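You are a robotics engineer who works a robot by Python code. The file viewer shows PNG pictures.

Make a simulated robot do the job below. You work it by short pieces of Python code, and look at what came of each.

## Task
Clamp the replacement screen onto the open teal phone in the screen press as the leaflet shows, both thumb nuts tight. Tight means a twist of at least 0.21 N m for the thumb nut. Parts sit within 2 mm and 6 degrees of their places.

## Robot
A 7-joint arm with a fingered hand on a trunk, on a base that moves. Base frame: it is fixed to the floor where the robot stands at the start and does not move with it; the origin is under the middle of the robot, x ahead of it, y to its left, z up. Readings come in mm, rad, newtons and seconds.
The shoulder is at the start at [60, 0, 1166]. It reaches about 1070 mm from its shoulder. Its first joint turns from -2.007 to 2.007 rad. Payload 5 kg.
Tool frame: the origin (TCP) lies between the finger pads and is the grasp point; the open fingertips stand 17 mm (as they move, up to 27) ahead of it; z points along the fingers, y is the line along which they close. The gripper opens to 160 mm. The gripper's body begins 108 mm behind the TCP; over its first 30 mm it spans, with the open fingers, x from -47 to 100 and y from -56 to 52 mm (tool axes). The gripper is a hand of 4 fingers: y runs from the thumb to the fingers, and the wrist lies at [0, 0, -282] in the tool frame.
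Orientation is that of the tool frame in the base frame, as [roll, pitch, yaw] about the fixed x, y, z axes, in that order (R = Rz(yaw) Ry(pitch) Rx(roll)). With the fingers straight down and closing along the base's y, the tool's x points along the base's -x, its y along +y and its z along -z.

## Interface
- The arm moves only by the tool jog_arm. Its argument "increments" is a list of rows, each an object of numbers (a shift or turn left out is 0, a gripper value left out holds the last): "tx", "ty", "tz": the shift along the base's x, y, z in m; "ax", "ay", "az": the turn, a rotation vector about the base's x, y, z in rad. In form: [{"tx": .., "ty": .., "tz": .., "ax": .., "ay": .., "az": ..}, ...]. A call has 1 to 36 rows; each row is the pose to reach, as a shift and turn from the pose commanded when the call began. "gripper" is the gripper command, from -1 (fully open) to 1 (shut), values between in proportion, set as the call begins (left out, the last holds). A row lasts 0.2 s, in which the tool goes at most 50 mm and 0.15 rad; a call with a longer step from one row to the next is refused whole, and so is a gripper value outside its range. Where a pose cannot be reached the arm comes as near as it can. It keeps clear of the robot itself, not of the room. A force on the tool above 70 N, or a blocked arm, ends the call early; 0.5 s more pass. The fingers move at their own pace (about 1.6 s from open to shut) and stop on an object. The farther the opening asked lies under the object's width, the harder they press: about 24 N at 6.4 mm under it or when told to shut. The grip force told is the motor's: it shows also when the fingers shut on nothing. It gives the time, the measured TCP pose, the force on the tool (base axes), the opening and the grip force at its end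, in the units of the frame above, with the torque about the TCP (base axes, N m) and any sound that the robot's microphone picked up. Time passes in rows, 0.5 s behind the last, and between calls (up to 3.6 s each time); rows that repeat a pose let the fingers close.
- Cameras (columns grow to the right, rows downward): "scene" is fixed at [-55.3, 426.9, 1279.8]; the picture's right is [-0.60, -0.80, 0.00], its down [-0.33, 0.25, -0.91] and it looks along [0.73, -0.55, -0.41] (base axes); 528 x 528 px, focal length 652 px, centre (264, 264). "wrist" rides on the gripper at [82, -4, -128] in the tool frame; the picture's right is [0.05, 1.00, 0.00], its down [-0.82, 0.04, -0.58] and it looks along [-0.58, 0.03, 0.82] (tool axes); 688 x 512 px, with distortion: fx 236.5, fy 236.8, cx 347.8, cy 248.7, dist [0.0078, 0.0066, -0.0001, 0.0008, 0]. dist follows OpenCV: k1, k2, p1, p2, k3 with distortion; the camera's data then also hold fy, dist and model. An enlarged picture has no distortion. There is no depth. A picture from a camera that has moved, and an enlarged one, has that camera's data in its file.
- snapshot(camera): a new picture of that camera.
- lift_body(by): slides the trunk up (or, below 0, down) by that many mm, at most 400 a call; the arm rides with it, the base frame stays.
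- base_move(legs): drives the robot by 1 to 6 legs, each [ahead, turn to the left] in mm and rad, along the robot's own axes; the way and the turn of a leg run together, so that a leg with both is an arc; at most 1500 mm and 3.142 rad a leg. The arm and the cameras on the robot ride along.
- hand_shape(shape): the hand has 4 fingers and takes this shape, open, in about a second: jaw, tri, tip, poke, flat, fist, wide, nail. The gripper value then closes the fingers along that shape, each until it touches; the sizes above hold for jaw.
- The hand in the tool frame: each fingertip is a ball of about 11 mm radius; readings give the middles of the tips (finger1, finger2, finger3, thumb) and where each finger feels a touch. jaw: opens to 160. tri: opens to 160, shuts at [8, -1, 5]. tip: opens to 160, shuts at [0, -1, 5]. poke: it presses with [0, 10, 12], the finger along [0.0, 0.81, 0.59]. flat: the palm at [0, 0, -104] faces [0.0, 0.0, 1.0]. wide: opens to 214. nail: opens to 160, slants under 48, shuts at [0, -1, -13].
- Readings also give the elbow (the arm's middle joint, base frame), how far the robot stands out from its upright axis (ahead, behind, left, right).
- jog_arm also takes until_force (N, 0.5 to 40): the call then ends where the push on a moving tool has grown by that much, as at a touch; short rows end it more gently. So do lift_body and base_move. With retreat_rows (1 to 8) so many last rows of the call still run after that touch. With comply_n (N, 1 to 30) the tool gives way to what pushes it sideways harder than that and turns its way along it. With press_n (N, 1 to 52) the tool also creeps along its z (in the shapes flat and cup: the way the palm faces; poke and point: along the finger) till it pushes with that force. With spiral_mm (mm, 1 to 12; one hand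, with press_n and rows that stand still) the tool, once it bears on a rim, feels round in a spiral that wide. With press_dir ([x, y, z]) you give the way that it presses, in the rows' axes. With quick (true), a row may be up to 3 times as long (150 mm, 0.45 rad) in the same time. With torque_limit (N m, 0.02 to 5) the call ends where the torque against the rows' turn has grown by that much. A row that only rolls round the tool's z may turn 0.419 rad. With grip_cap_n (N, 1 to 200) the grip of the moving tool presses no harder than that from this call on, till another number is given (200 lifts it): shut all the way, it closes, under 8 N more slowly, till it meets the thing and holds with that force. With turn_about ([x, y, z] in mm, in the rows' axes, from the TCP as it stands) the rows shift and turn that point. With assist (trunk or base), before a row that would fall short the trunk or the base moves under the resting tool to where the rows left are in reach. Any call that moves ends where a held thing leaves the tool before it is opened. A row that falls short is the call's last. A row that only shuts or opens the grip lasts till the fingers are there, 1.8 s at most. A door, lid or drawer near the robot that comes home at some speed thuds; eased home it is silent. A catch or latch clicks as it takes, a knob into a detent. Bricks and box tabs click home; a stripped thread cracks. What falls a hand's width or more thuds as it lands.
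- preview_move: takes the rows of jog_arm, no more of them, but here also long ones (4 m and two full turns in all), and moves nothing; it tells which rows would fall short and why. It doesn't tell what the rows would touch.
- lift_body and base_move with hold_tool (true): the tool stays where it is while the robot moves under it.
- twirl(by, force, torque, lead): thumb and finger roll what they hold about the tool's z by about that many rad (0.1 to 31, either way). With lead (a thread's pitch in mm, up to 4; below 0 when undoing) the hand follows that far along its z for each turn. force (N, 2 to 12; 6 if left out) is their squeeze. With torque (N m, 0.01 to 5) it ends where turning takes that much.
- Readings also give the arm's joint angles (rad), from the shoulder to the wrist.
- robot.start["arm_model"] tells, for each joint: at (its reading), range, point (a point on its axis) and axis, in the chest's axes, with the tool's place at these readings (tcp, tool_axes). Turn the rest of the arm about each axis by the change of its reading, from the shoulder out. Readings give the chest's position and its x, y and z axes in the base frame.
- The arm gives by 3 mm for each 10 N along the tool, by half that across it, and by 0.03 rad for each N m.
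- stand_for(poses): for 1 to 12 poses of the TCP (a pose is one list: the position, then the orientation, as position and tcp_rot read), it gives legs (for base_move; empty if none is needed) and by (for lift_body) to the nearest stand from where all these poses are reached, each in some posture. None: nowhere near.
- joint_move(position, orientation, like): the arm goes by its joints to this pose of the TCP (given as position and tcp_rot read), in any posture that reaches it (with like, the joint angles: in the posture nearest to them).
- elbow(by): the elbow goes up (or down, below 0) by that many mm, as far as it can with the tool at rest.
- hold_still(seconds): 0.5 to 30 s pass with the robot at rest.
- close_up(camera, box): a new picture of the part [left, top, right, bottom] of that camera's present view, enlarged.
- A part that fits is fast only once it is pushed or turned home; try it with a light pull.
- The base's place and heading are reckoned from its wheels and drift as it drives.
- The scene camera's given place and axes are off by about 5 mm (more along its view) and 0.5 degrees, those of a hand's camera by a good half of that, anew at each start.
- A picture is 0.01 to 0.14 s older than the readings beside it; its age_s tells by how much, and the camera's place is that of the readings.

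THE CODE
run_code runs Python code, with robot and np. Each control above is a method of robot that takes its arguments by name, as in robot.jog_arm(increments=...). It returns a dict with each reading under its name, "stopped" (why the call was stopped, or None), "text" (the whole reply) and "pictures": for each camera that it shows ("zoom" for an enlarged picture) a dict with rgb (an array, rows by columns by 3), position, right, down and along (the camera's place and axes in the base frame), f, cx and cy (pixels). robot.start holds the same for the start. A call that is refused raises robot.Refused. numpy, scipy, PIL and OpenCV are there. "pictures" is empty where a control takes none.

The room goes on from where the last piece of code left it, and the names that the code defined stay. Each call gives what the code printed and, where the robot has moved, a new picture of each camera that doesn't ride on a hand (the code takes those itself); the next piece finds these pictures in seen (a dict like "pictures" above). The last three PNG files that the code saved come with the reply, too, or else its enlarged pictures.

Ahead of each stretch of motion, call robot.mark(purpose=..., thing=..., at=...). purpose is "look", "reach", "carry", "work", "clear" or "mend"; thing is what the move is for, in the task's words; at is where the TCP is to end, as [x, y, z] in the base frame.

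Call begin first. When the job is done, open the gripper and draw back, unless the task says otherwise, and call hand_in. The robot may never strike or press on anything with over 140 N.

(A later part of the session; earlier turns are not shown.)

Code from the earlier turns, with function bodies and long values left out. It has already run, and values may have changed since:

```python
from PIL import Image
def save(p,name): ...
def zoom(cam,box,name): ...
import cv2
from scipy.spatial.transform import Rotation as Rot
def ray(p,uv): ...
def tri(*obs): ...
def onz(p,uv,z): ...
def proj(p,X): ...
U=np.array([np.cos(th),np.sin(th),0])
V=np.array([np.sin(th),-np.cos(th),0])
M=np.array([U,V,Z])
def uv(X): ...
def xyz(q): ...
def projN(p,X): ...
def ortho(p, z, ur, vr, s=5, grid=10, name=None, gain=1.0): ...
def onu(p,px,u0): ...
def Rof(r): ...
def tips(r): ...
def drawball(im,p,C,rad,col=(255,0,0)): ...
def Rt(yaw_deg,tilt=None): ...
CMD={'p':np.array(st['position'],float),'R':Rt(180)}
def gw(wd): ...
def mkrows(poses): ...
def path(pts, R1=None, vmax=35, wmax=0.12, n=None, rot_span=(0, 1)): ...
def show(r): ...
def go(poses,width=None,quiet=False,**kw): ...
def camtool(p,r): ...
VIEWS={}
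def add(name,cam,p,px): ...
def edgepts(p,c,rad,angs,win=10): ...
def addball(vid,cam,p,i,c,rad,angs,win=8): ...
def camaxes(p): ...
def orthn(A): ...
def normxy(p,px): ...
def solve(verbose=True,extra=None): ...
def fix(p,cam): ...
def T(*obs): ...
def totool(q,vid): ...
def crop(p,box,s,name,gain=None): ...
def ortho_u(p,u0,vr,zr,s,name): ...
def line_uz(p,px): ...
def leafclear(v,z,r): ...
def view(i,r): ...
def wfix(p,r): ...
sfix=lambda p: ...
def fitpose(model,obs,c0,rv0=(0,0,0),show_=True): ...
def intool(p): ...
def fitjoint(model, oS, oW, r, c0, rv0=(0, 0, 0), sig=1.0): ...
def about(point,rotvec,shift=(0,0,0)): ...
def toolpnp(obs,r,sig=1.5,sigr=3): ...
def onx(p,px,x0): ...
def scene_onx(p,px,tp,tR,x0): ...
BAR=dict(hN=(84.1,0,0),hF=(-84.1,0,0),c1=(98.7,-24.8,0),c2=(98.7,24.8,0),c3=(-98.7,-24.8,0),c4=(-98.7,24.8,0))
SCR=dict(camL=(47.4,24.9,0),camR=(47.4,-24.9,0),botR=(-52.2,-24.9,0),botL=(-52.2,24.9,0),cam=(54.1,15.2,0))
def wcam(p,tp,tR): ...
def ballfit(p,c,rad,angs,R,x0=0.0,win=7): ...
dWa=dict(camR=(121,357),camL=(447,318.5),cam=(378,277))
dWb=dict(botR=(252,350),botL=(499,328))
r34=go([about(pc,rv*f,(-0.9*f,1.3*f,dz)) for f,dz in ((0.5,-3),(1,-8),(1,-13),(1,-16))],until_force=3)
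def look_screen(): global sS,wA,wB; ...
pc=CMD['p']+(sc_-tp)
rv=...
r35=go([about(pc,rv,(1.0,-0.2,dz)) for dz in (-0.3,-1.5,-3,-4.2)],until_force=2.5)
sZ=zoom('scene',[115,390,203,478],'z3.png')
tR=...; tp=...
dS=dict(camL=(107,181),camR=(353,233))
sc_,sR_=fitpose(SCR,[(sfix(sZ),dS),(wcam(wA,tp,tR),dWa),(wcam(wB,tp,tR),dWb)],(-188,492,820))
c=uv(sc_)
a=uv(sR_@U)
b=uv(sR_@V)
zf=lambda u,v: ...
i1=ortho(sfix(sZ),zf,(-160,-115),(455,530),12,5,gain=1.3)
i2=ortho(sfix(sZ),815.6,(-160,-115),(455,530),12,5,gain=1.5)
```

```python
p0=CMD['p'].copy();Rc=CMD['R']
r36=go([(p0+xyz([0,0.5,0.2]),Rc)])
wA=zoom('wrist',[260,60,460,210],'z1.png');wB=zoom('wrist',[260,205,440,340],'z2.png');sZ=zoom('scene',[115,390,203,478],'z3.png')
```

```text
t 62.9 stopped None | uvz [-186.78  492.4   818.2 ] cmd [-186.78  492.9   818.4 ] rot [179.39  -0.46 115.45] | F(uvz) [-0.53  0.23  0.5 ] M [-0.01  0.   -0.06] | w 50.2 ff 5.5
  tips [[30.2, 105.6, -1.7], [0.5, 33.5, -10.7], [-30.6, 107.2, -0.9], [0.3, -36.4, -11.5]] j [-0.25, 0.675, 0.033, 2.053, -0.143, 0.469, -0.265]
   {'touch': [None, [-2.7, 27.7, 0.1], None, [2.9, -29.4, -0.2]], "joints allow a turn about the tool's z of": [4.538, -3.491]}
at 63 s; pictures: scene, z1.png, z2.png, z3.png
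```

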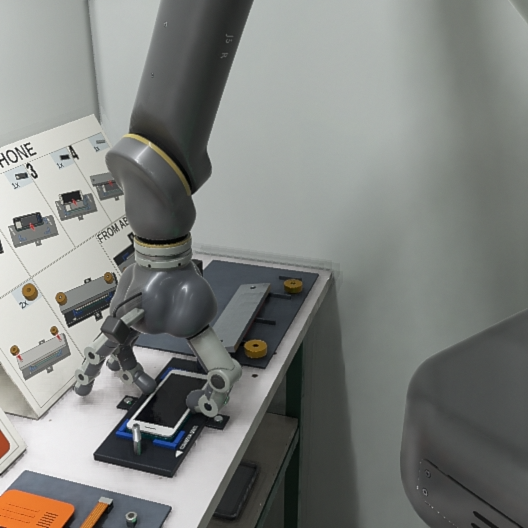

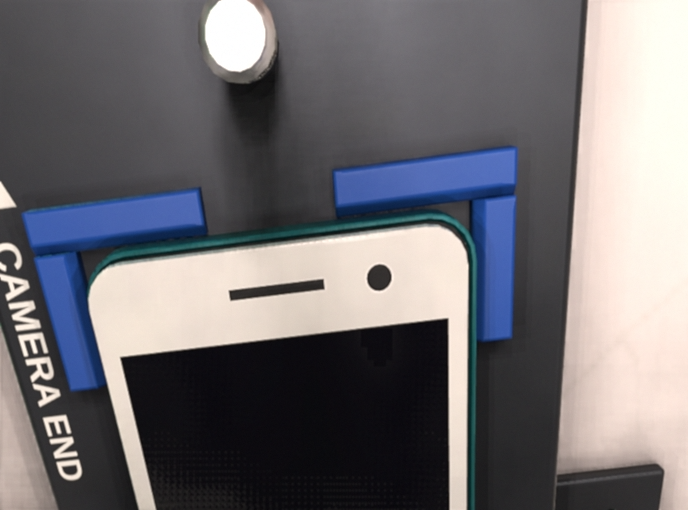

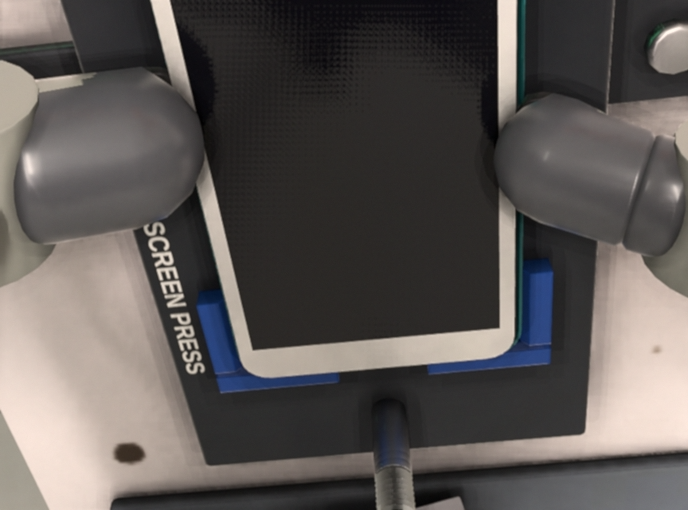

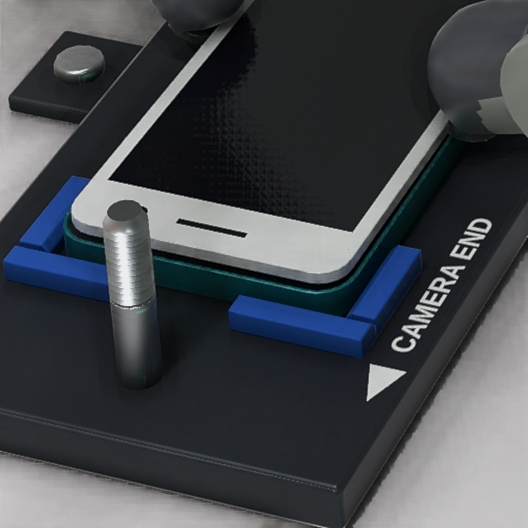

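```python
def shift(a,b,box):
    A=cv2.cvtColor(a['rgb'],cv2.COLOR_RGB2GRAY).astype(np.float32);B=cv2.cvtColor(b['rgb'],cv2.COLOR_RGB2GRAY).astype(np.float32)
    x0,y0,x1,y1=box;W=np.eye(2,3,dtype=np.float32);m=np.zeros(A.shape,np.uint8);m[y0:y1,x0:x1]=1
    _,W=cv2.findTransformECC(A[y0:y1,x0:x1],B[y0:y1,x0:x1],W,cv2.MOTION_TRANSLATION);return W[:,2]
wA0=wA;wA=zoom('wrist',[260,60,460,210],'z1.png');print(shift(wA0,wA,(330,120,540,200)),wA['position'],wA0['position'])
```

```text
[ 0. -0.] [470.4 202.6 945.2] [470.4 202.6 945.2]
at 63 s; pictures: z1.png
```

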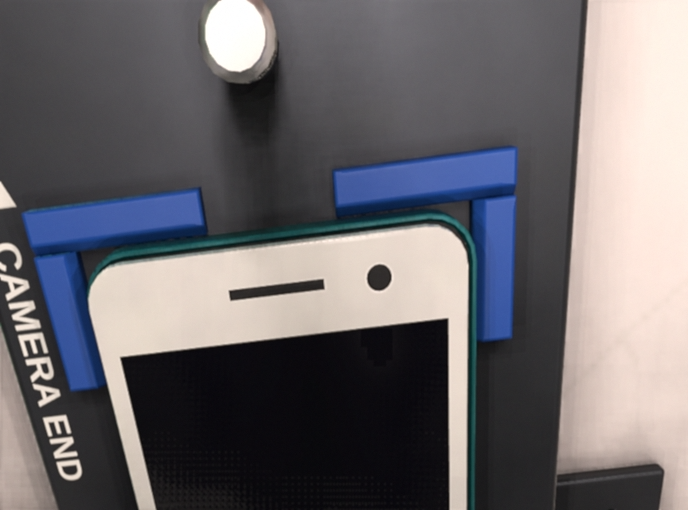

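```python
p0=CMD['p'].copy();Rc=CMD['R']
r37=go([(p0+xyz([0,0.7,0.1]),Rc)]*2)
wA=zoom('wrist',[260,60,460,210],'z1.png');print(shift(wA0,wA,(330,120,540,200)),shift(wA0,wA,(200,250,420,330)))
sZ0=sZ;sZ=zoom('scene',[115,390,203,478],'z3.png');print(shift(sZ0,sZ,(165,195,370,255)))
```

```text
t 63.4 stopped None | uvz [-187.37  494.8   818.3 ] cmd [-186.78  493.6   818.5 ] rot [179.39  -0.46 115.45] | F(uvz) [-0.01 -0.5  -0.4 ] M [-0.01  0.01 -0.03] | w 50.2 ff 4.5
  tips [[30.2, 105.6, -1.7], [0.5, 33.5, -10.7], [-30.6, 107.2, -0.9], [0.3, -36.4, -11.5]] j [-0.251, 0.674, 0.033, 2.049, -0.145, 0.473, -0.265]
   {'touch': [None, [-3.6, 28.1, 0.0], None, [4.4, -28.4, -1.1]], "joints allow a turn about the tool's z of": [4.538, -3.491]}
[-8.33  3.7 ] [ 0.06 -0.04]
[-5.74 -3.66]
at 63 s; pictures: scene, z1.png, z3.png
```

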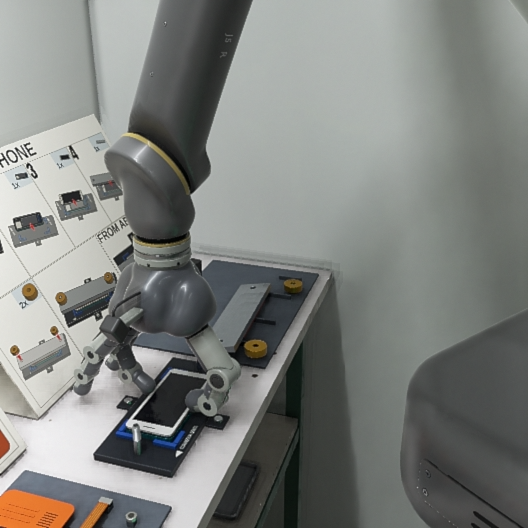

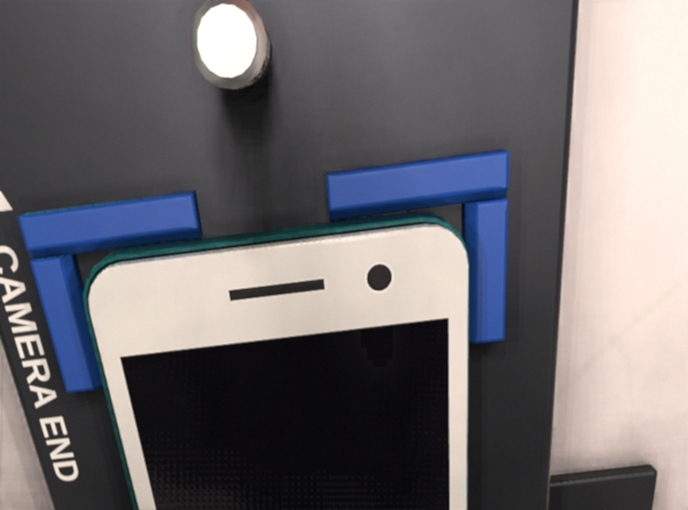

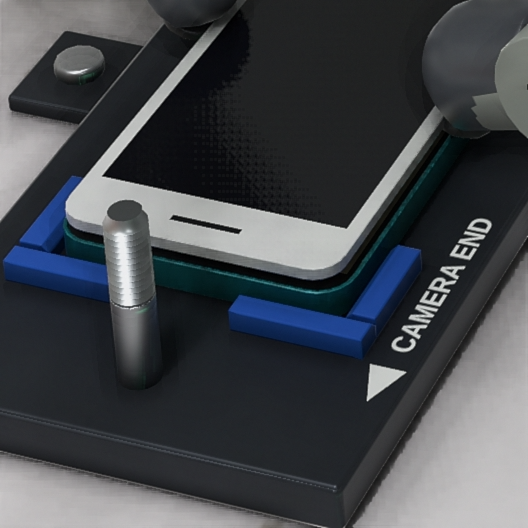

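```python
p0=CMD['p'].copy();Rc=CMD['R']
r38=go([(p0+xyz([-0.2,-0.85,-0.3]),Rc)]*3)
wA=zoom('wrist',[260,60,460,210],'z1.png');print(shift(wA0,wA,(330,120,540,200)),shift(wA0,wA,(200,250,420,330)))
wB=zoom('wrist',[260,205,440,340],'z2.png')
sZ=zoom('scene',[115,390,203,478],'z3.png');print(shift(sZ0,sZ,(165,195,370,255)))
```

```text
t 64.1 stopped None | uvz [-188.74  493.1   819.  ] cmd [-186.98  492.75  818.2 ] rot [179.39  -0.46 115.45] | F(uvz) [ 0.22  0.03 -0.4 ] M [0.01 0.01 0.  ] | w 50.2 ff 4.4
  tips [[30.2, 105.6, -1.7], [0.5, 33.5, -10.7], [-30.6, 107.2, -0.9], [0.3, -36.4, -11.5]] j [-0.25, 0.674, 0.033, 2.053, -0.143, 0.471, -0.267]
   {'mean force': [0.22, -0.29, -0.17], 'touch': [None, [-3.4, 28.6, 0.1], None, [3.6, -29.7, -1.0]], "joints allow a turn about the tool's z of": [4.538, -3.491]}
[-1.8   0.54] [ 0.05 -0.05]
[-1.06 -2.36]
at 64 s; pictures: scene, z1.png, z2.png, z3.png
```

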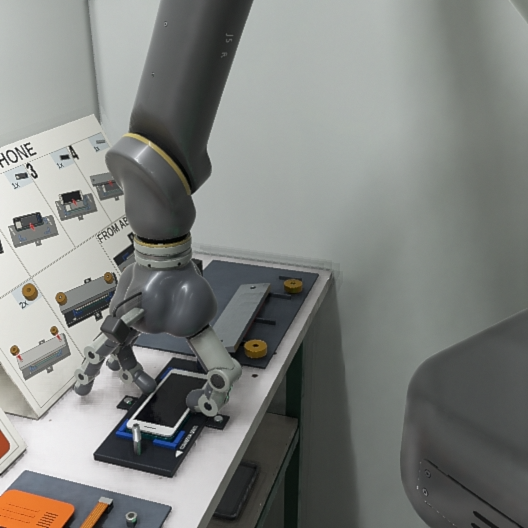

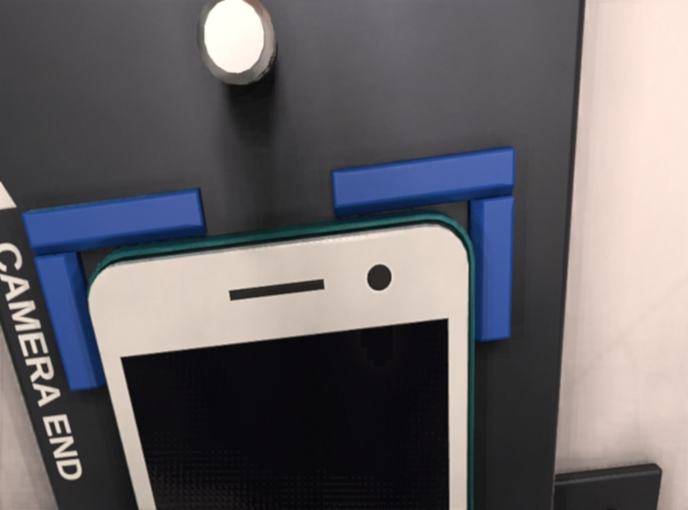

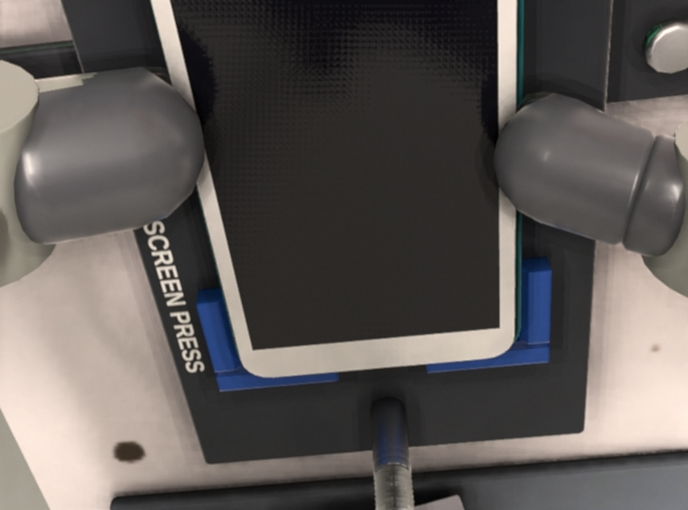

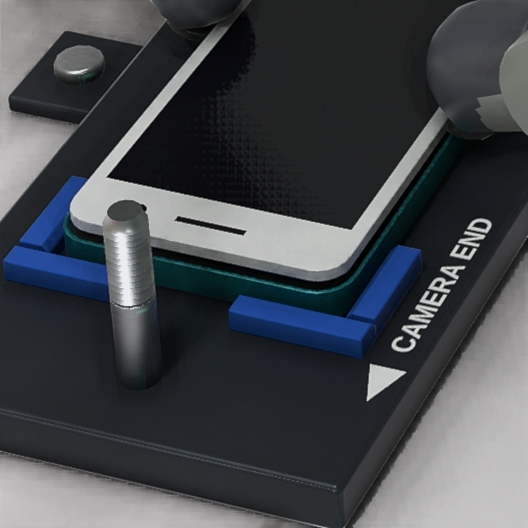

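```python
robot.mark(purpose='clear',thing='replacement screen',at=[float(x) for x in CMD['p']])
r39=go([(CMD['p']+[0,0,-0.2],CMD['R'])]*3,width=54)
wA=zoom('wrist',[260,60,460,210],'z1.png');wB=zoom('wrist',[260,205,440,340],'z2.png');sZ=zoom('scene',[115,390,203,478],'z3.png')
```

```text
t 65.1 stopped None | uvz [-186.66  493.96  819.5 ] cmd [-186.98  492.75  818.  ] rot [179.22  -0.52 115.51] | F(uvz) [-0.03  0.22  6.1 ] M [-0.1   0.03  0.03] | w 51.6 ff 0.0
  tips [[30.2, 105.6, -1.7], [0.0, 33.0, -8.0], [-30.6, 107.2, -0.9], [0.1, -37.2, -10.8]] j [-0.25, 0.672, 0.033, 2.054, -0.143, 0.468, -0.265]
   {'mean force': [-0.29, -0.28, 3.21], 'touch': [None, [3.9, 28.0, 3.0], None, [0.3, -29.3, 2.4]], "joints allow a turn about the tool's z of": [4.538, -3.491]}
at 65 s; pictures: scene, z1.png, z2.png, z3.png
```

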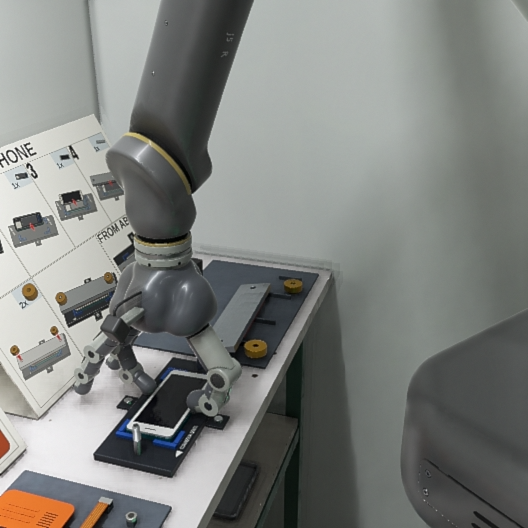

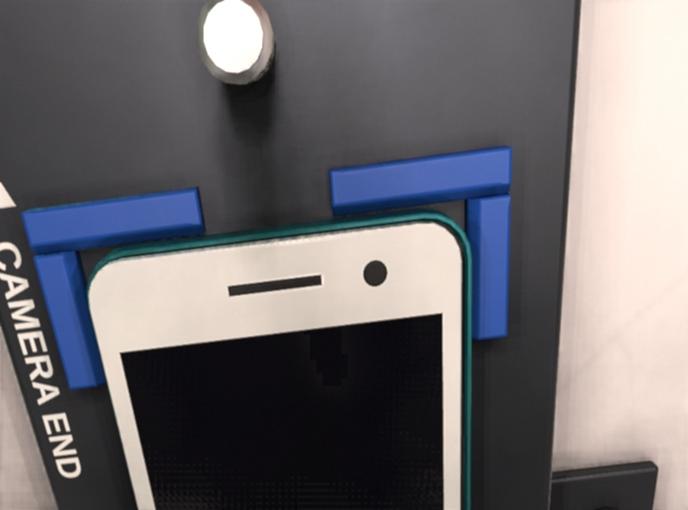

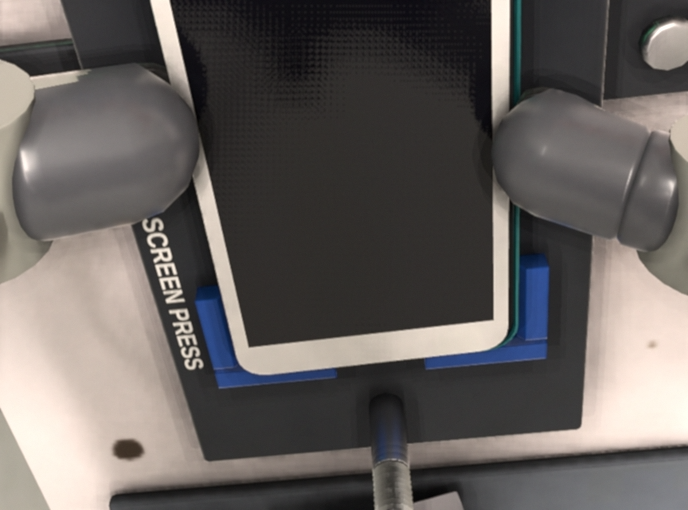

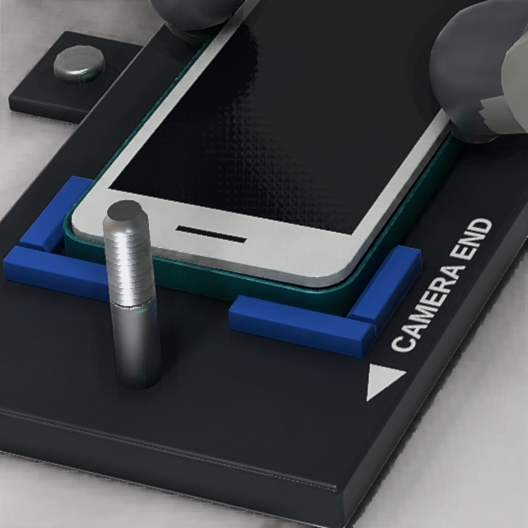

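```python
tp,tR=toolpnp([(wA,dict(studA_top=(233,36),brA_n_in=(198,187),brA_n_out=(22,212),brA_f_out=(511,147))),(wB,dict(spot=(127.5,449)))],r39)
dS=dict(camL=(109,188),camR=(352,235))
dWa=dict(camR=(121,353),camL=(442,313.5),cam=(375,273));dWb=dict(botR=(248,346),botL=(494,320))
sc_,sR_=fitpose(SCR,[(sfix(sZ),dS),(wcam(wA,tp,tR),dWa),(wcam(wB,tp,tR),dWb)],(-188,492,820))
c=uv(sc_);a=uv(sR_@U);b=uv(sR_@V);zf=lambda u,v:c[2]+(u-c[0])*a[2]+(v-c[1])*b[2]
i1=ortho(wcam(wA,tp,tR),zf,(-160,-115),(455,530),12,5,gain=1.3);i2=ortho(wcam(wB,tp,tR),zf,(-260,-215),(455,530),12,5,gain=1.5)
Image.fromarray(np.hstack([i1,i2])).save('o1.png')
i1=ortho(sfix(sZ),zf,(-160,-115),(455,530),12,5,gain=1.3);i2=ortho(sfix(sZ),815.6,(-160,-115),(455,530),12,5,gain=1.5)
Image.fromarray(np.hstack([i1,i2])).save('o2.png')
sY=zoom('scene',[150,360,238,448],'z1.png')
```

```text
tool [-187.48  493.63  819.25] d [-0.83 -0.33 -0.25] [0.18 2.36 1.06] rms 0.49
centre [-186.92  492.07  818.24] a [1.0, 0.0065, -0.0013] b [-0.0065, 0.9995, -0.0301] rms 0.6
at 65 s; pictures: o1.png, o2.png, z1.png
```

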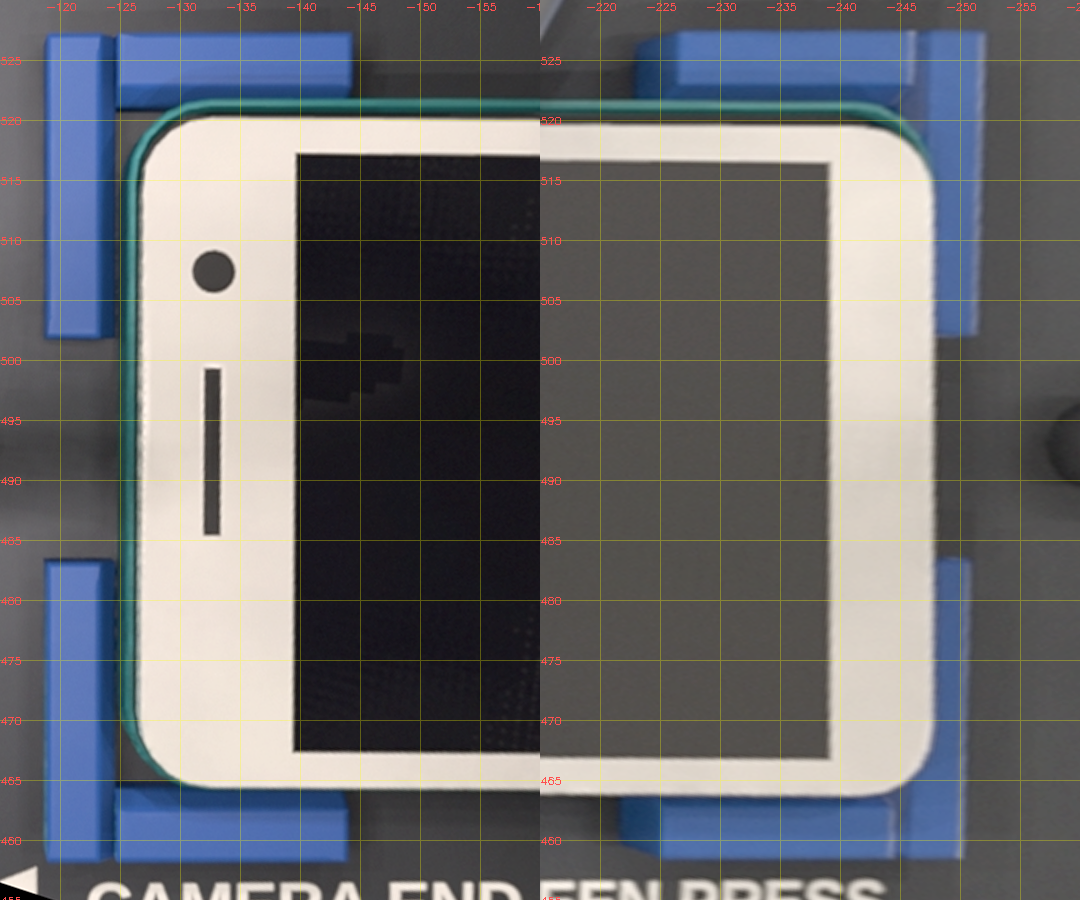

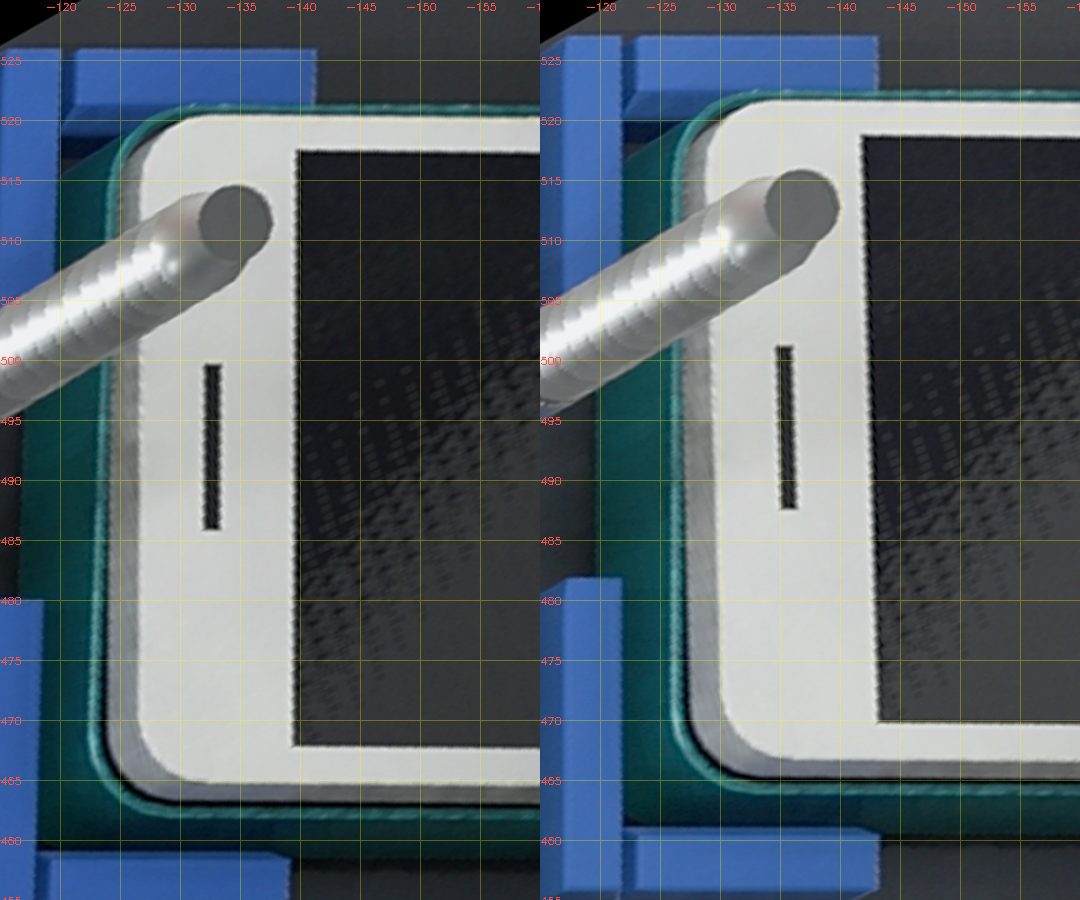

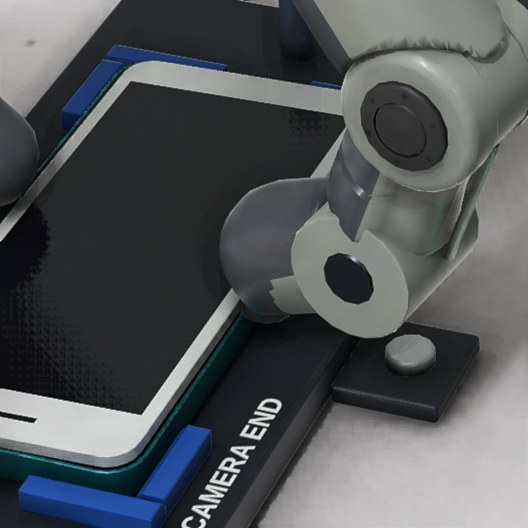

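```python
robot.mark(purpose='mend',thing='replacement screen',at=[float(x) for x in CMD['p']+xyz([0,3,4.3])])
p0=CMD['p'].copy();Rc=CMD['R']
r40=go([(p0+xyz([0,0,2.5]),Rc),(p0+xyz([0,0,4.4]),Rc),(p0+xyz([0,0.5,4.4]),Rc),(p0+xyz([0,0.5,4.4]),Rc)])
wA=zoom('wrist',[260,60,460,210],'z1.png');wB=zoom('wrist',[260,205,440,340],'z2.png');sY=zoom('scene',[150,375,238,463],'z3.png')
```

```text
t 66.4 stopped None | uvz [-186.57  494.88  822.3 ] cmd [-186.98  493.25  822.4 ] rot [179.45  -0.4  115.51] | F(uvz) [ 0.62 -0.18  0.  ] M [ 0.01 -0.02  0.01] | w 54.1 ff 0.1
  tips [[29.3, 122.8, -12.5], [0.0, 37.1, -7.4], [-30.8, 123.9, -13.8], [-0.1, -38.9, -8.9]] j [-0.251, 0.665, 0.033, 2.051, -0.147, 0.483, -0.267]
   {"joints allow a turn about the tool's z of": [4.538, -3.491]}
at 66 s; pictures: scene, z1.png, z2.png, z3.png
```

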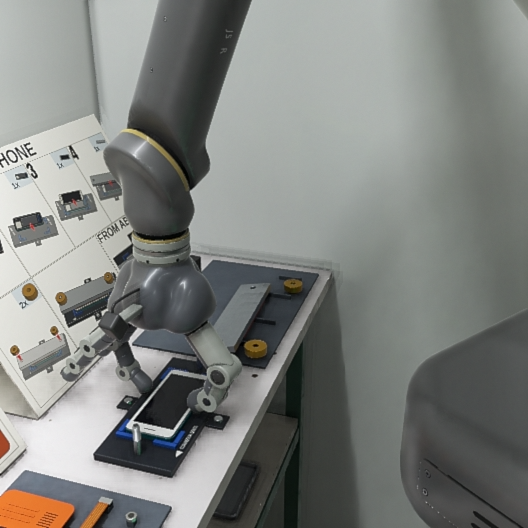

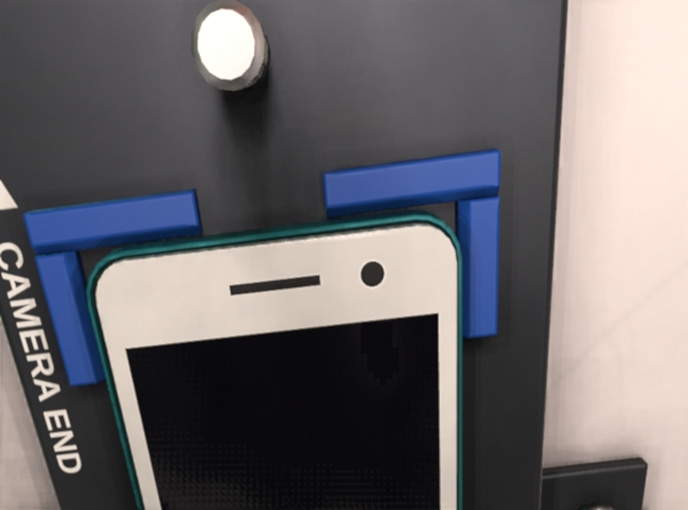

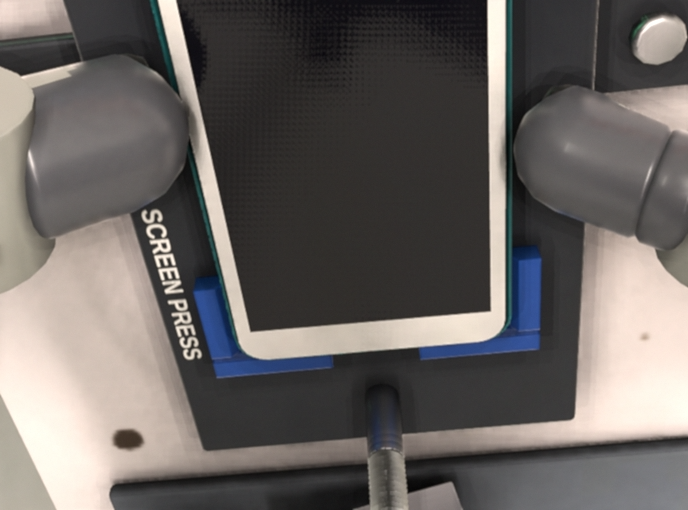

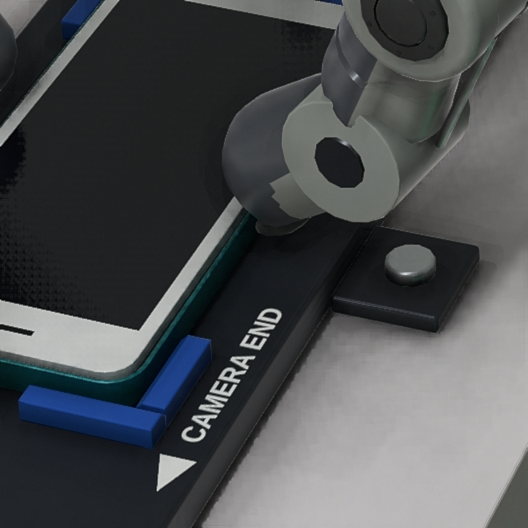

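```python
sZ=zoom('scene',[115,390,203,478],'z1.png');sY2=zoom('scene',[150,360,238,448],'z2.png')
tp,tR=toolpnp([(wA,dict(studA_top=(226,44),brA_n_in=(195,189.5),brA_n_out=(24,214),brA_f_out=(500,149))),(wB,dict(spot=(128,439),screw2=(659,39)))],r40)
dWa=dict(camR=(126,349),camL=(438,314),cam=(372.5,274));dWb=dict(botR=(249.5,331),botL=(490,311))
sc_,sR_=fitpose(SCR,[(sfix(sY),dict(camR=(139,330))),(wcam(wA,tp,tR),dWa),(wcam(wB,tp,tR),dWb)],(-188,492,820))
c=uv(sc_);a=uv(sR_@U);b=uv(sR_@V);zf=lambda u,v:c[2]+(u-c[0])*a[2]+(v-c[1])*b[2]
i1=ortho(wcam(wA,tp,tR),zf,(-160,-115),(455,530),12,5,gain=1.3);i2=ortho(wcam(wB,tp,tR),zf,(-260,-215),(455,530),12,5,gain=1.5)
Image.fromarray(np.hstack([i1,i2])).save('o1.png')
```

```text
tool [-187.03  494.48  822.93] d [-0.45 -0.39  0.63] [-2.56  3.79 -0.35] rms 0.73
centre [-187.24  492.72  817.62] a [1.0, 0.0089, -0.0023] b [-0.0089, 1.0, 0.0013] rms 0.56
at 66 s; pictures: z1.png, z2.png, o1.png
```

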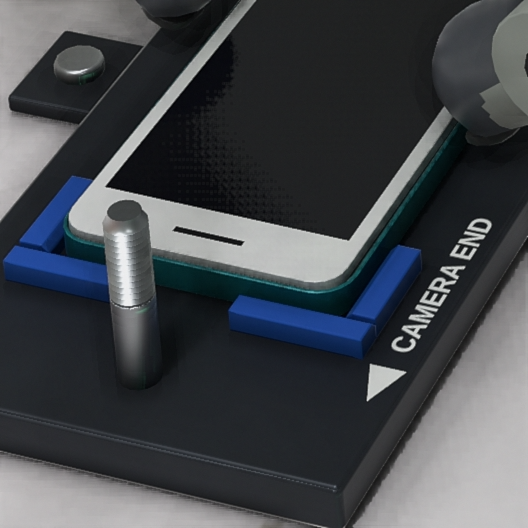

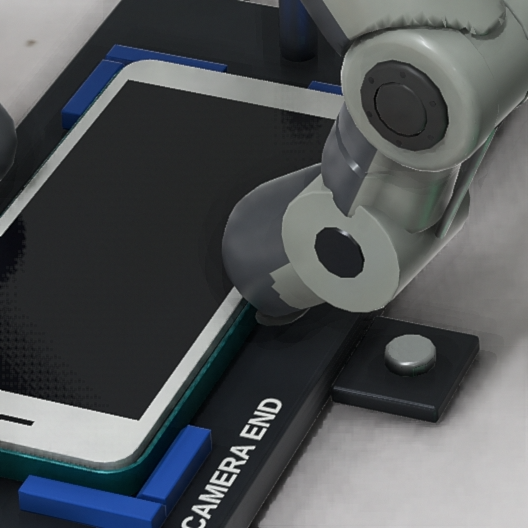

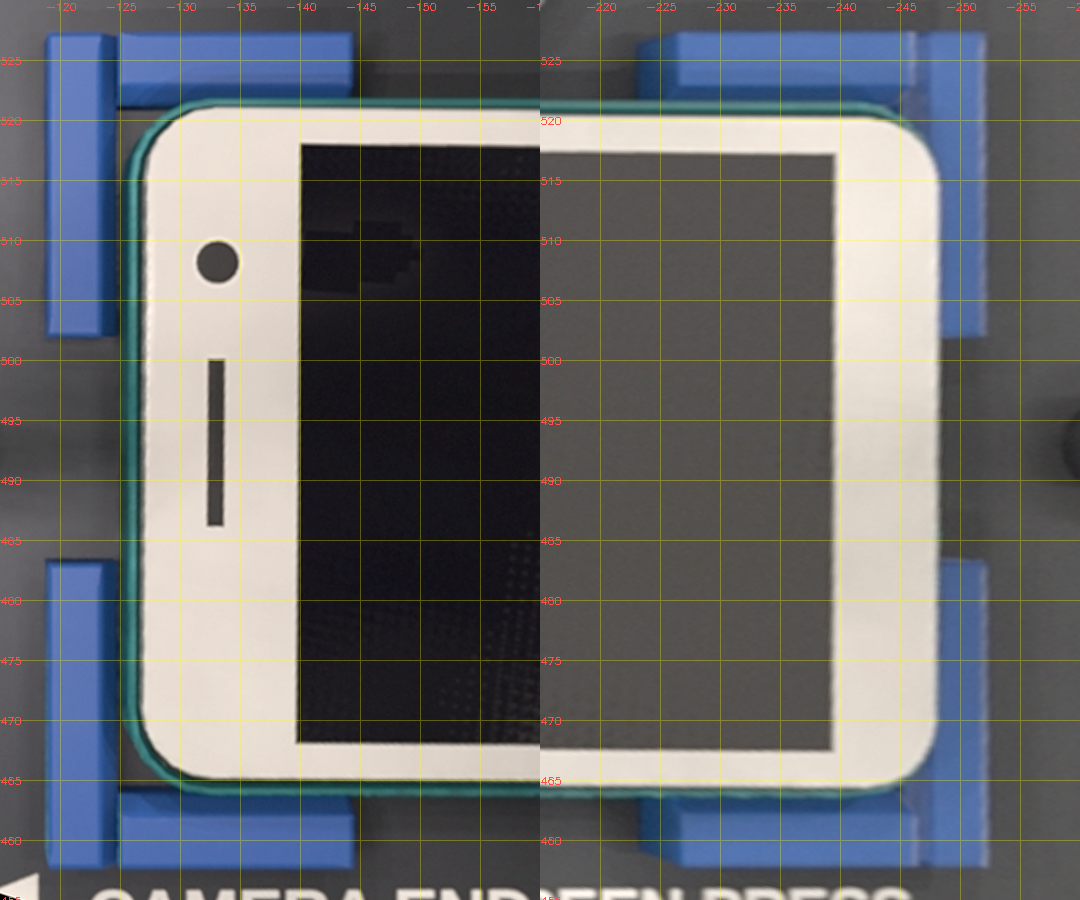

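```python
robot.mark(purpose='reach',thing='pressure bar',at=[float(x) for x in xyz([-407,490,823])])
Rbar=Rt(129.2,U*np.radians(4.7))
pp=path([CMD['p']+[0,0,50],CMD['p']+[0,0,75],xyz([-330,492,905]),xyz([-407,495,895]),xyz([-407,494,872])],Rbar,vmax=30,rot_span=(0.2,1))
print([uv(p).round(0).tolist() for p,R in pp])
r41=go(pp)
r42=robot.hand_shape(shape='jaw');show(r42)
w42=view(42,r42);VIEWS.pop(42)
w42a=zoom('wrist',[240,30,440,180],'z1.png');w42b=zoom('wrist',[260,200,420,320],'z2.png')
s42=zoom('scene',[185,260,295,370],'z3.png')
```

```text
[[-187.0, 493.0, 827.0], [-187.0, 493.0, 839.0], [-193.0, 493.0, 859.0], [-214.0, 493.0, 877.0], [-240.0, 493.0, 887.0], [-267.0, 493.0, 892.0], [-294.0, 493.0, 894.0], [-321.0, 493.0, 895.0], [-349.0, 494.0, 894.0], [-376.0, 494.0, 890.0], [-396.0, 494.0, 884.0], [-406.0, 494.0, 876.0], [-407.0, 494.0, 872.0]]
t 69.6 stopped None | uvz [-408.05  495.14  870.6 ] cmd [-407.  494.  872.] rot [-175.5    -0.4   129.09] | F(uvz) [-0.1   0.66 -0.1 ] M [ 0.01 -0.02 -0.02] | w 54.1 ff 0.1
  tips [[29.5, 124.0, -13.8], [0.0, 37.1, -7.4], [-29.2, 123.1, -12.4], [-0.1, -38.9, -8.9]] j [0.091, 0.785, 0.045, 1.602, -0.363, 0.956, -0.918]
   {"joints allow a turn about the tool's z of": [5.411, -2.443]}
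t 70.5 stopped None | uvz [-407.72  495.38  870.5 ] cmd [-407.  494.  872.] rot [-175.5    -0.4   129.09] | F(uvz) [ 0.19 -0.97 -0.7 ] M [0.02 0.01 0.01] | w 159.1 ff 0.1
  tips [[30.1, 90.8, 5.9], [0.4, 87.0, 6.8], [-30.0, 91.3, 6.6], [0.6, -89.9, 5.1]] j [0.091, 0.785, 0.045, 1.604, -0.361, 0.956, -0.916]
at 70 s; pictures: scene, z1.png, z2.png, z3.png
```

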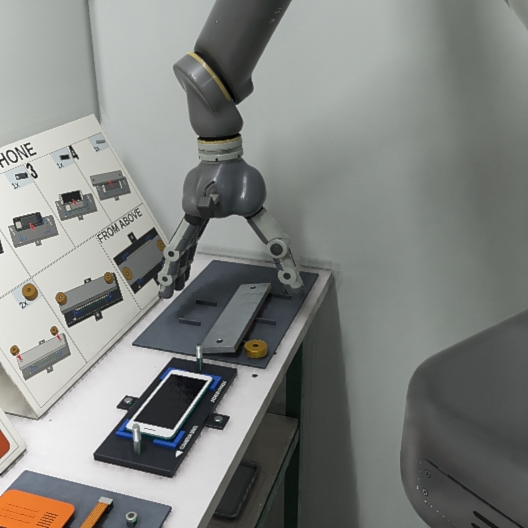

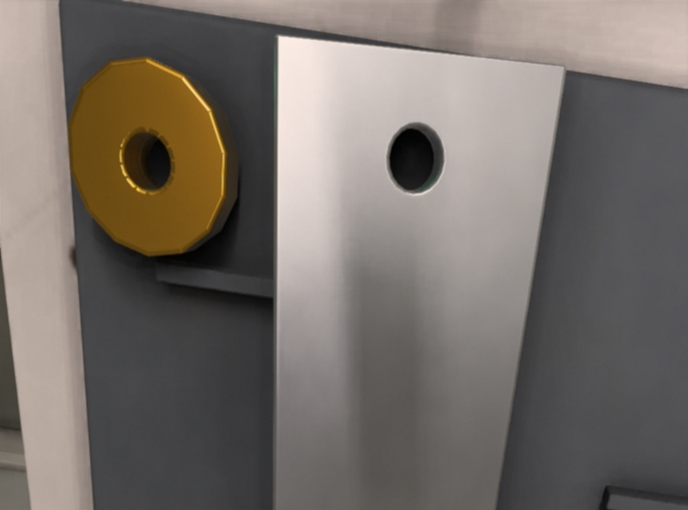

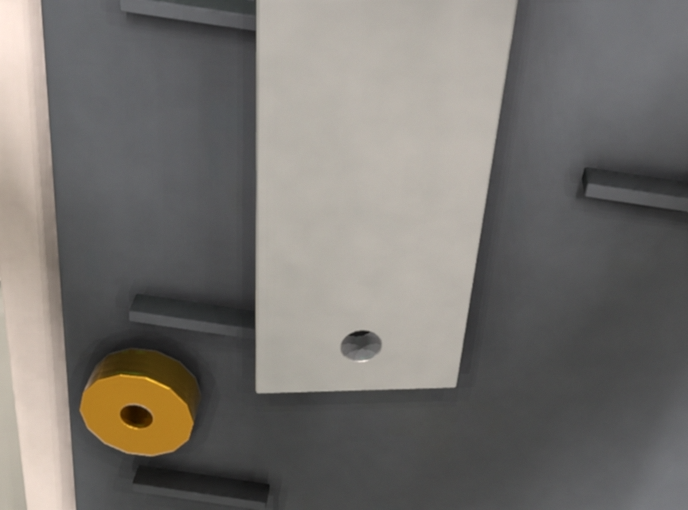

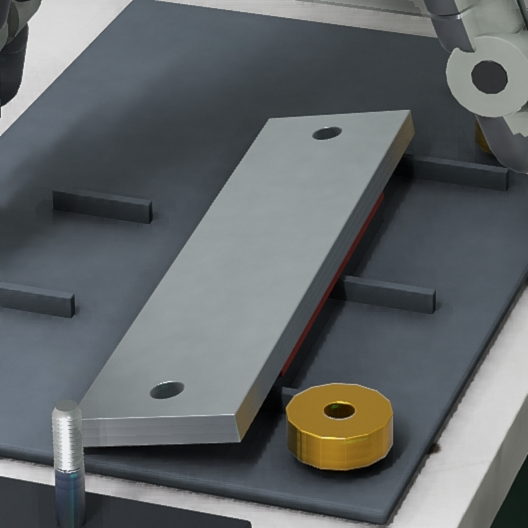

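```python
bc,bR,tp,tR=fitjoint(BAR,[(s42,dict(hN=(167,389.5),hF=(327,133),c1=(234,415),c4=(269,118),c3=(410,110)))],[(w42a,dict(hN=(415.5,158.5),c1=(276,36),c2=(565,67))),(w42b,dict(hF=(361.5,346),c3=(256,393),c4=(457,387)))],r42,(-410,492,820),sig=1.5)
for k in BAR: print(k,uv(bc+bR@(np.array(BAR[k],float)@M)))
OFF=uv(tp-CMD['p']);print('OFF',OFF)
X,e=tri((sfix(s42),(339.5,410)),(wcam(w42a,tp,tR),(147,160)));NUTN=uv(X);print('nutN',NUTN,e)
NUTF=uv(onz(wcam(w42b,tp,tR),(135.5,415.5),NUTN[2]));print('nutF',NUTF)
for nm,p,q in [('railmid',w42b,(122,8)),('railN',w42a,(158,275)),('railF',w42b,(131,316)),('ph railF',w42b,(586,184)),('ph railN',w42a,(607,497))]: print(nm,uv(onz(wcam(p,tp,tR),q,811)))
# hole sizes
ortho(wcam(w42a,tp,tR),lambda u,v:uv(bc)[2]+(v-uv(bc)[1]+0.068*(u-uv(bc)[0]))*uv(bR@V)[2]/uv(bR@V)[1],(-345,-305),(455,510),16,5,name='o1.png');
ortho(wcam(w42a,tp,tR),NUTN[2],(-355,-305),(410,460),16,5,name='o2.png',gain=1.3);
```

```text
centre [-409.54  490.28  820.26] a [0.9986, -0.0534, -0.002] b [0.0521, 0.9809, -0.1876] rms 0.41
tool [-407.92  495.23  870.49] d [-0.2  -0.15 -0.01] [-0.08  0.66 -1.22] obj in tool [-1.67 -1.09 50.46]
hN [-325.56  485.78  820.09]
hF [-493.52  494.77  820.43]
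c1 [-312.27  460.68  824.72]
c2 [-309.68  509.33  815.41]
c3 [-509.39  471.22  825.11]
c4 [-506.8   519.87  815.81]
OFF [-0.92  1.23 -1.51]
nutN [-331.76  436.93  819.26] [0.08, 0.08]
nutF [-530.25  439.32  819.26]
railmid [-419.42  435.82  811.  ]
railN [-350.96  436.09  811.  ]
railF [-503.43  436.25  811.  ]
ph railF [-445.01  538.29  811.  ]
ph railN [-381.84  538.24  811.  ]
at 70 s; pictures: o1.png, o2.png
```

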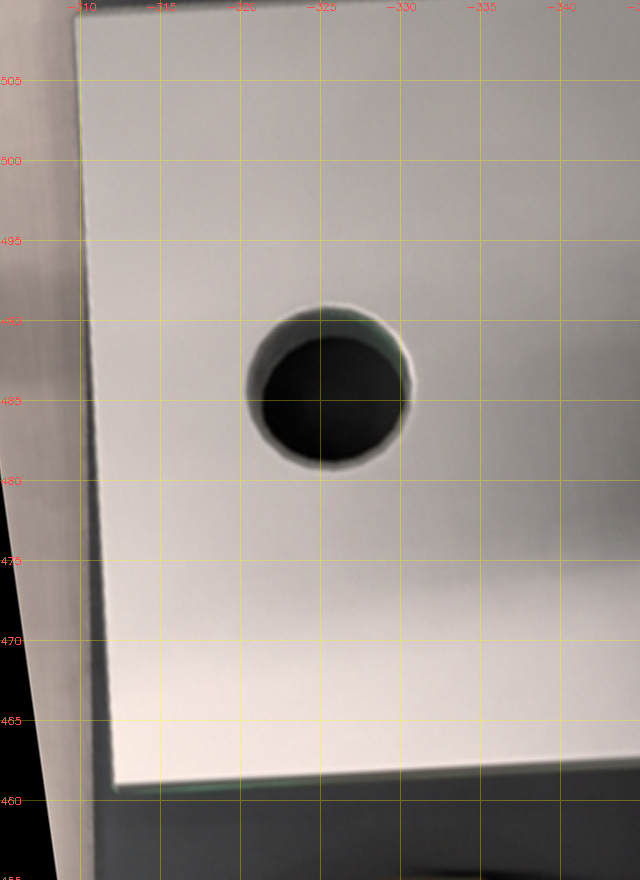

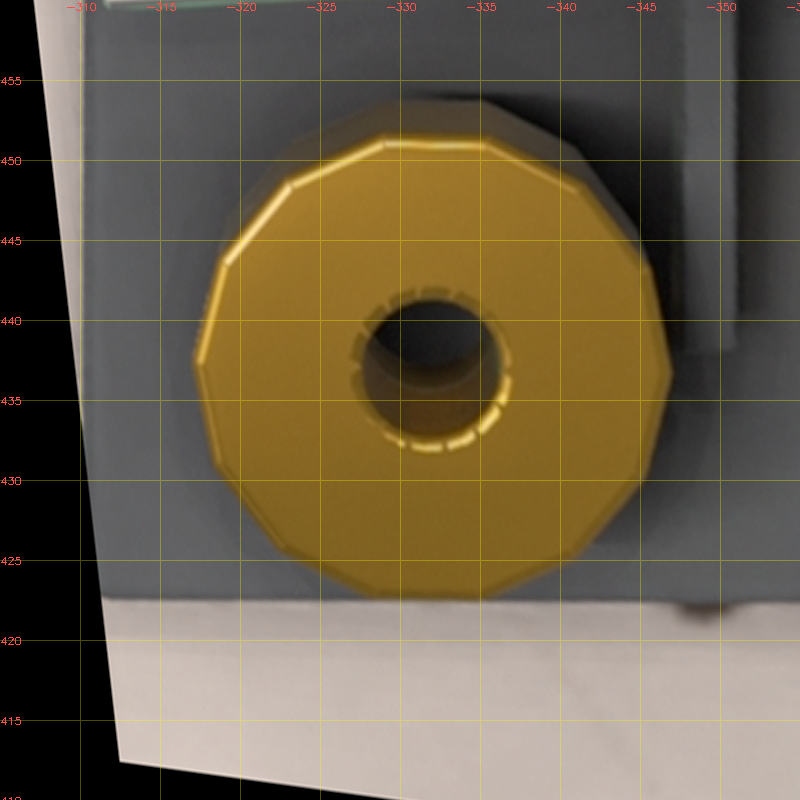

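```python
ab=bR@U
Rbar=Rt(125.3+3.06,ab*np.radians(5.3))
print('tool y',uv(Rbar[:,1]),'tool x',uv(Rbar[:,0]))
tgt=bc+bR@(np.array([0,-0.65,0.3])@M)-Rbar@np.array([0,-0.5,5.0]);print(uv(tgt))
dR=tR@CMD['R'].T;Rcmd=dR.T@Rbar
cmdt=tgt-xyz(OFF)
pp=path([cmdt+[0,0,35],cmdt+[0,0,15],cmdt+[0,0,0.0]],Rcmd,n=9)
r43=go(pp,width=58,grip_cap_n=24)
w43a=zoom('wrist',[240,60,470,330],'z1.png');s43=zoom('scene',[175,260,295,380],'z2.png')
```

```text
tool y [ 0.05  0.99 -0.09] tool x [ 1.   -0.05 -0.  ]
[-409.51  490.65  825.61]
t 72.8 stopped None | uvz [-409.59  490.75  826.5 ] cmd [-408.59  489.43  827.12] rot [-174.98    0.    128.51] | F(uvz) [ 0.65 -0.4   1.3 ] M [-0.04 -0.01 -0.01] | w 50.0 ff 0.0
  tips [[30.6, 32.8, 4.5], [0.5, 32.9, 4.4], [-30.4, 32.9, 5.9], [-0.5, -36.4, 2.9]] j [0.082, 0.862, 0.033, 1.6, -0.353, 0.869, -0.866]
   {'touch': [[30.3, 24.4, 6.6], [-0.2, 23.8, 7.1], [-29.9, 24.8, 7.0], [-0.3, -25.7, 4.5]], "joints allow a turn about the tool's z of": [5.236, -2.443]}
at 73 s; pictures: scene, z1.png, z2.png
```

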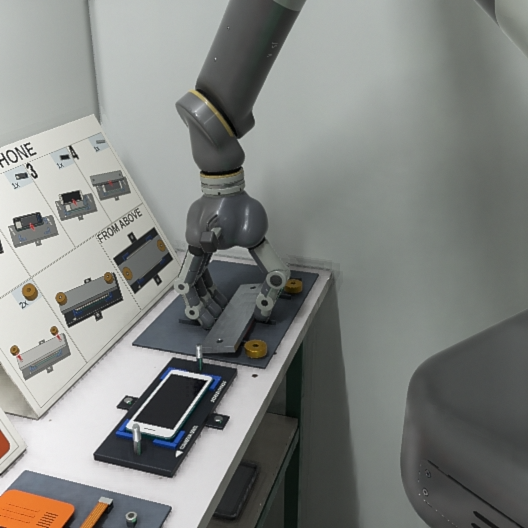

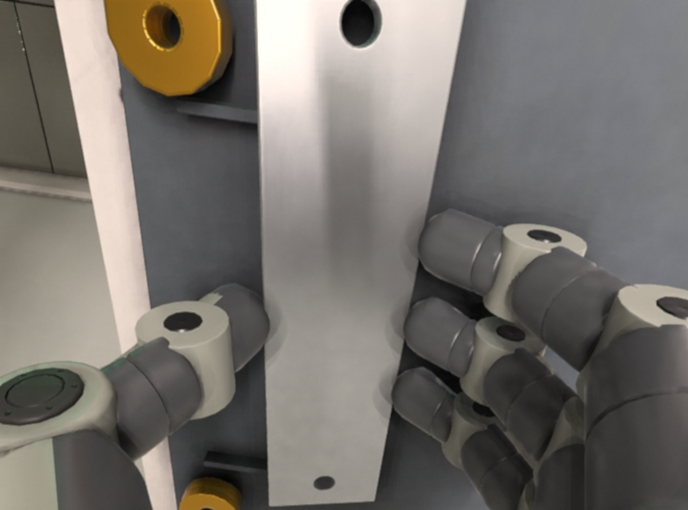

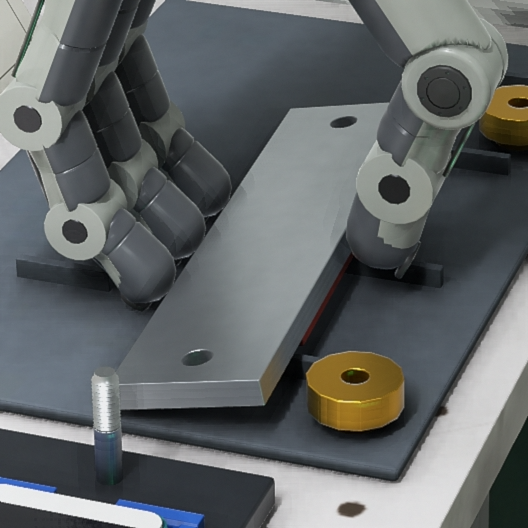

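```python
w43b=zoom('wrist',[240,60,470,330],'z1.png');s43b=zoom('scene',[175,260,295,380],'z2.png')
bc,bR,tp,tR=fitjoint(BAR,[(s43,dict(hN=(197,357),hF=(343,122),c1=(260,380),c4=(290,109)))],[(w43a,dict(hN=(361,22),hF=(324,483),c3=(269,506),c4=(374,501)))],r43,(-410,492,820),sig=1.5)
for t in r43['fingertips']: print(M@(bR.T@(tp+tR@np.array(t)-bc)),uv(tp+tR@np.array(t)))
```

```text
centre [-409.11  490.08  820.55] a [0.9986, -0.0537, 0.0003] b [0.0528, 0.9811, -0.1861] rms 0.31
tool [-408.83  491.57  825.58] d [ 0.76  0.82 -0.92] [-0.04  0.19  0.49] obj in tool [-0.2  -1.06  5.14]
[30.89 33.54  3.99] [-376.45  522.07  818.24]
[ 0.79 33.71  4.11] [-406.5   523.88  818.32]
[-30.11  33.95   2.64] [-437.35  525.5   816.82]
[ -0.4  -35.39  -1.29] [-411.39  455.14  825.87]
at 73 s; pictures: z1.png, z2.png
```

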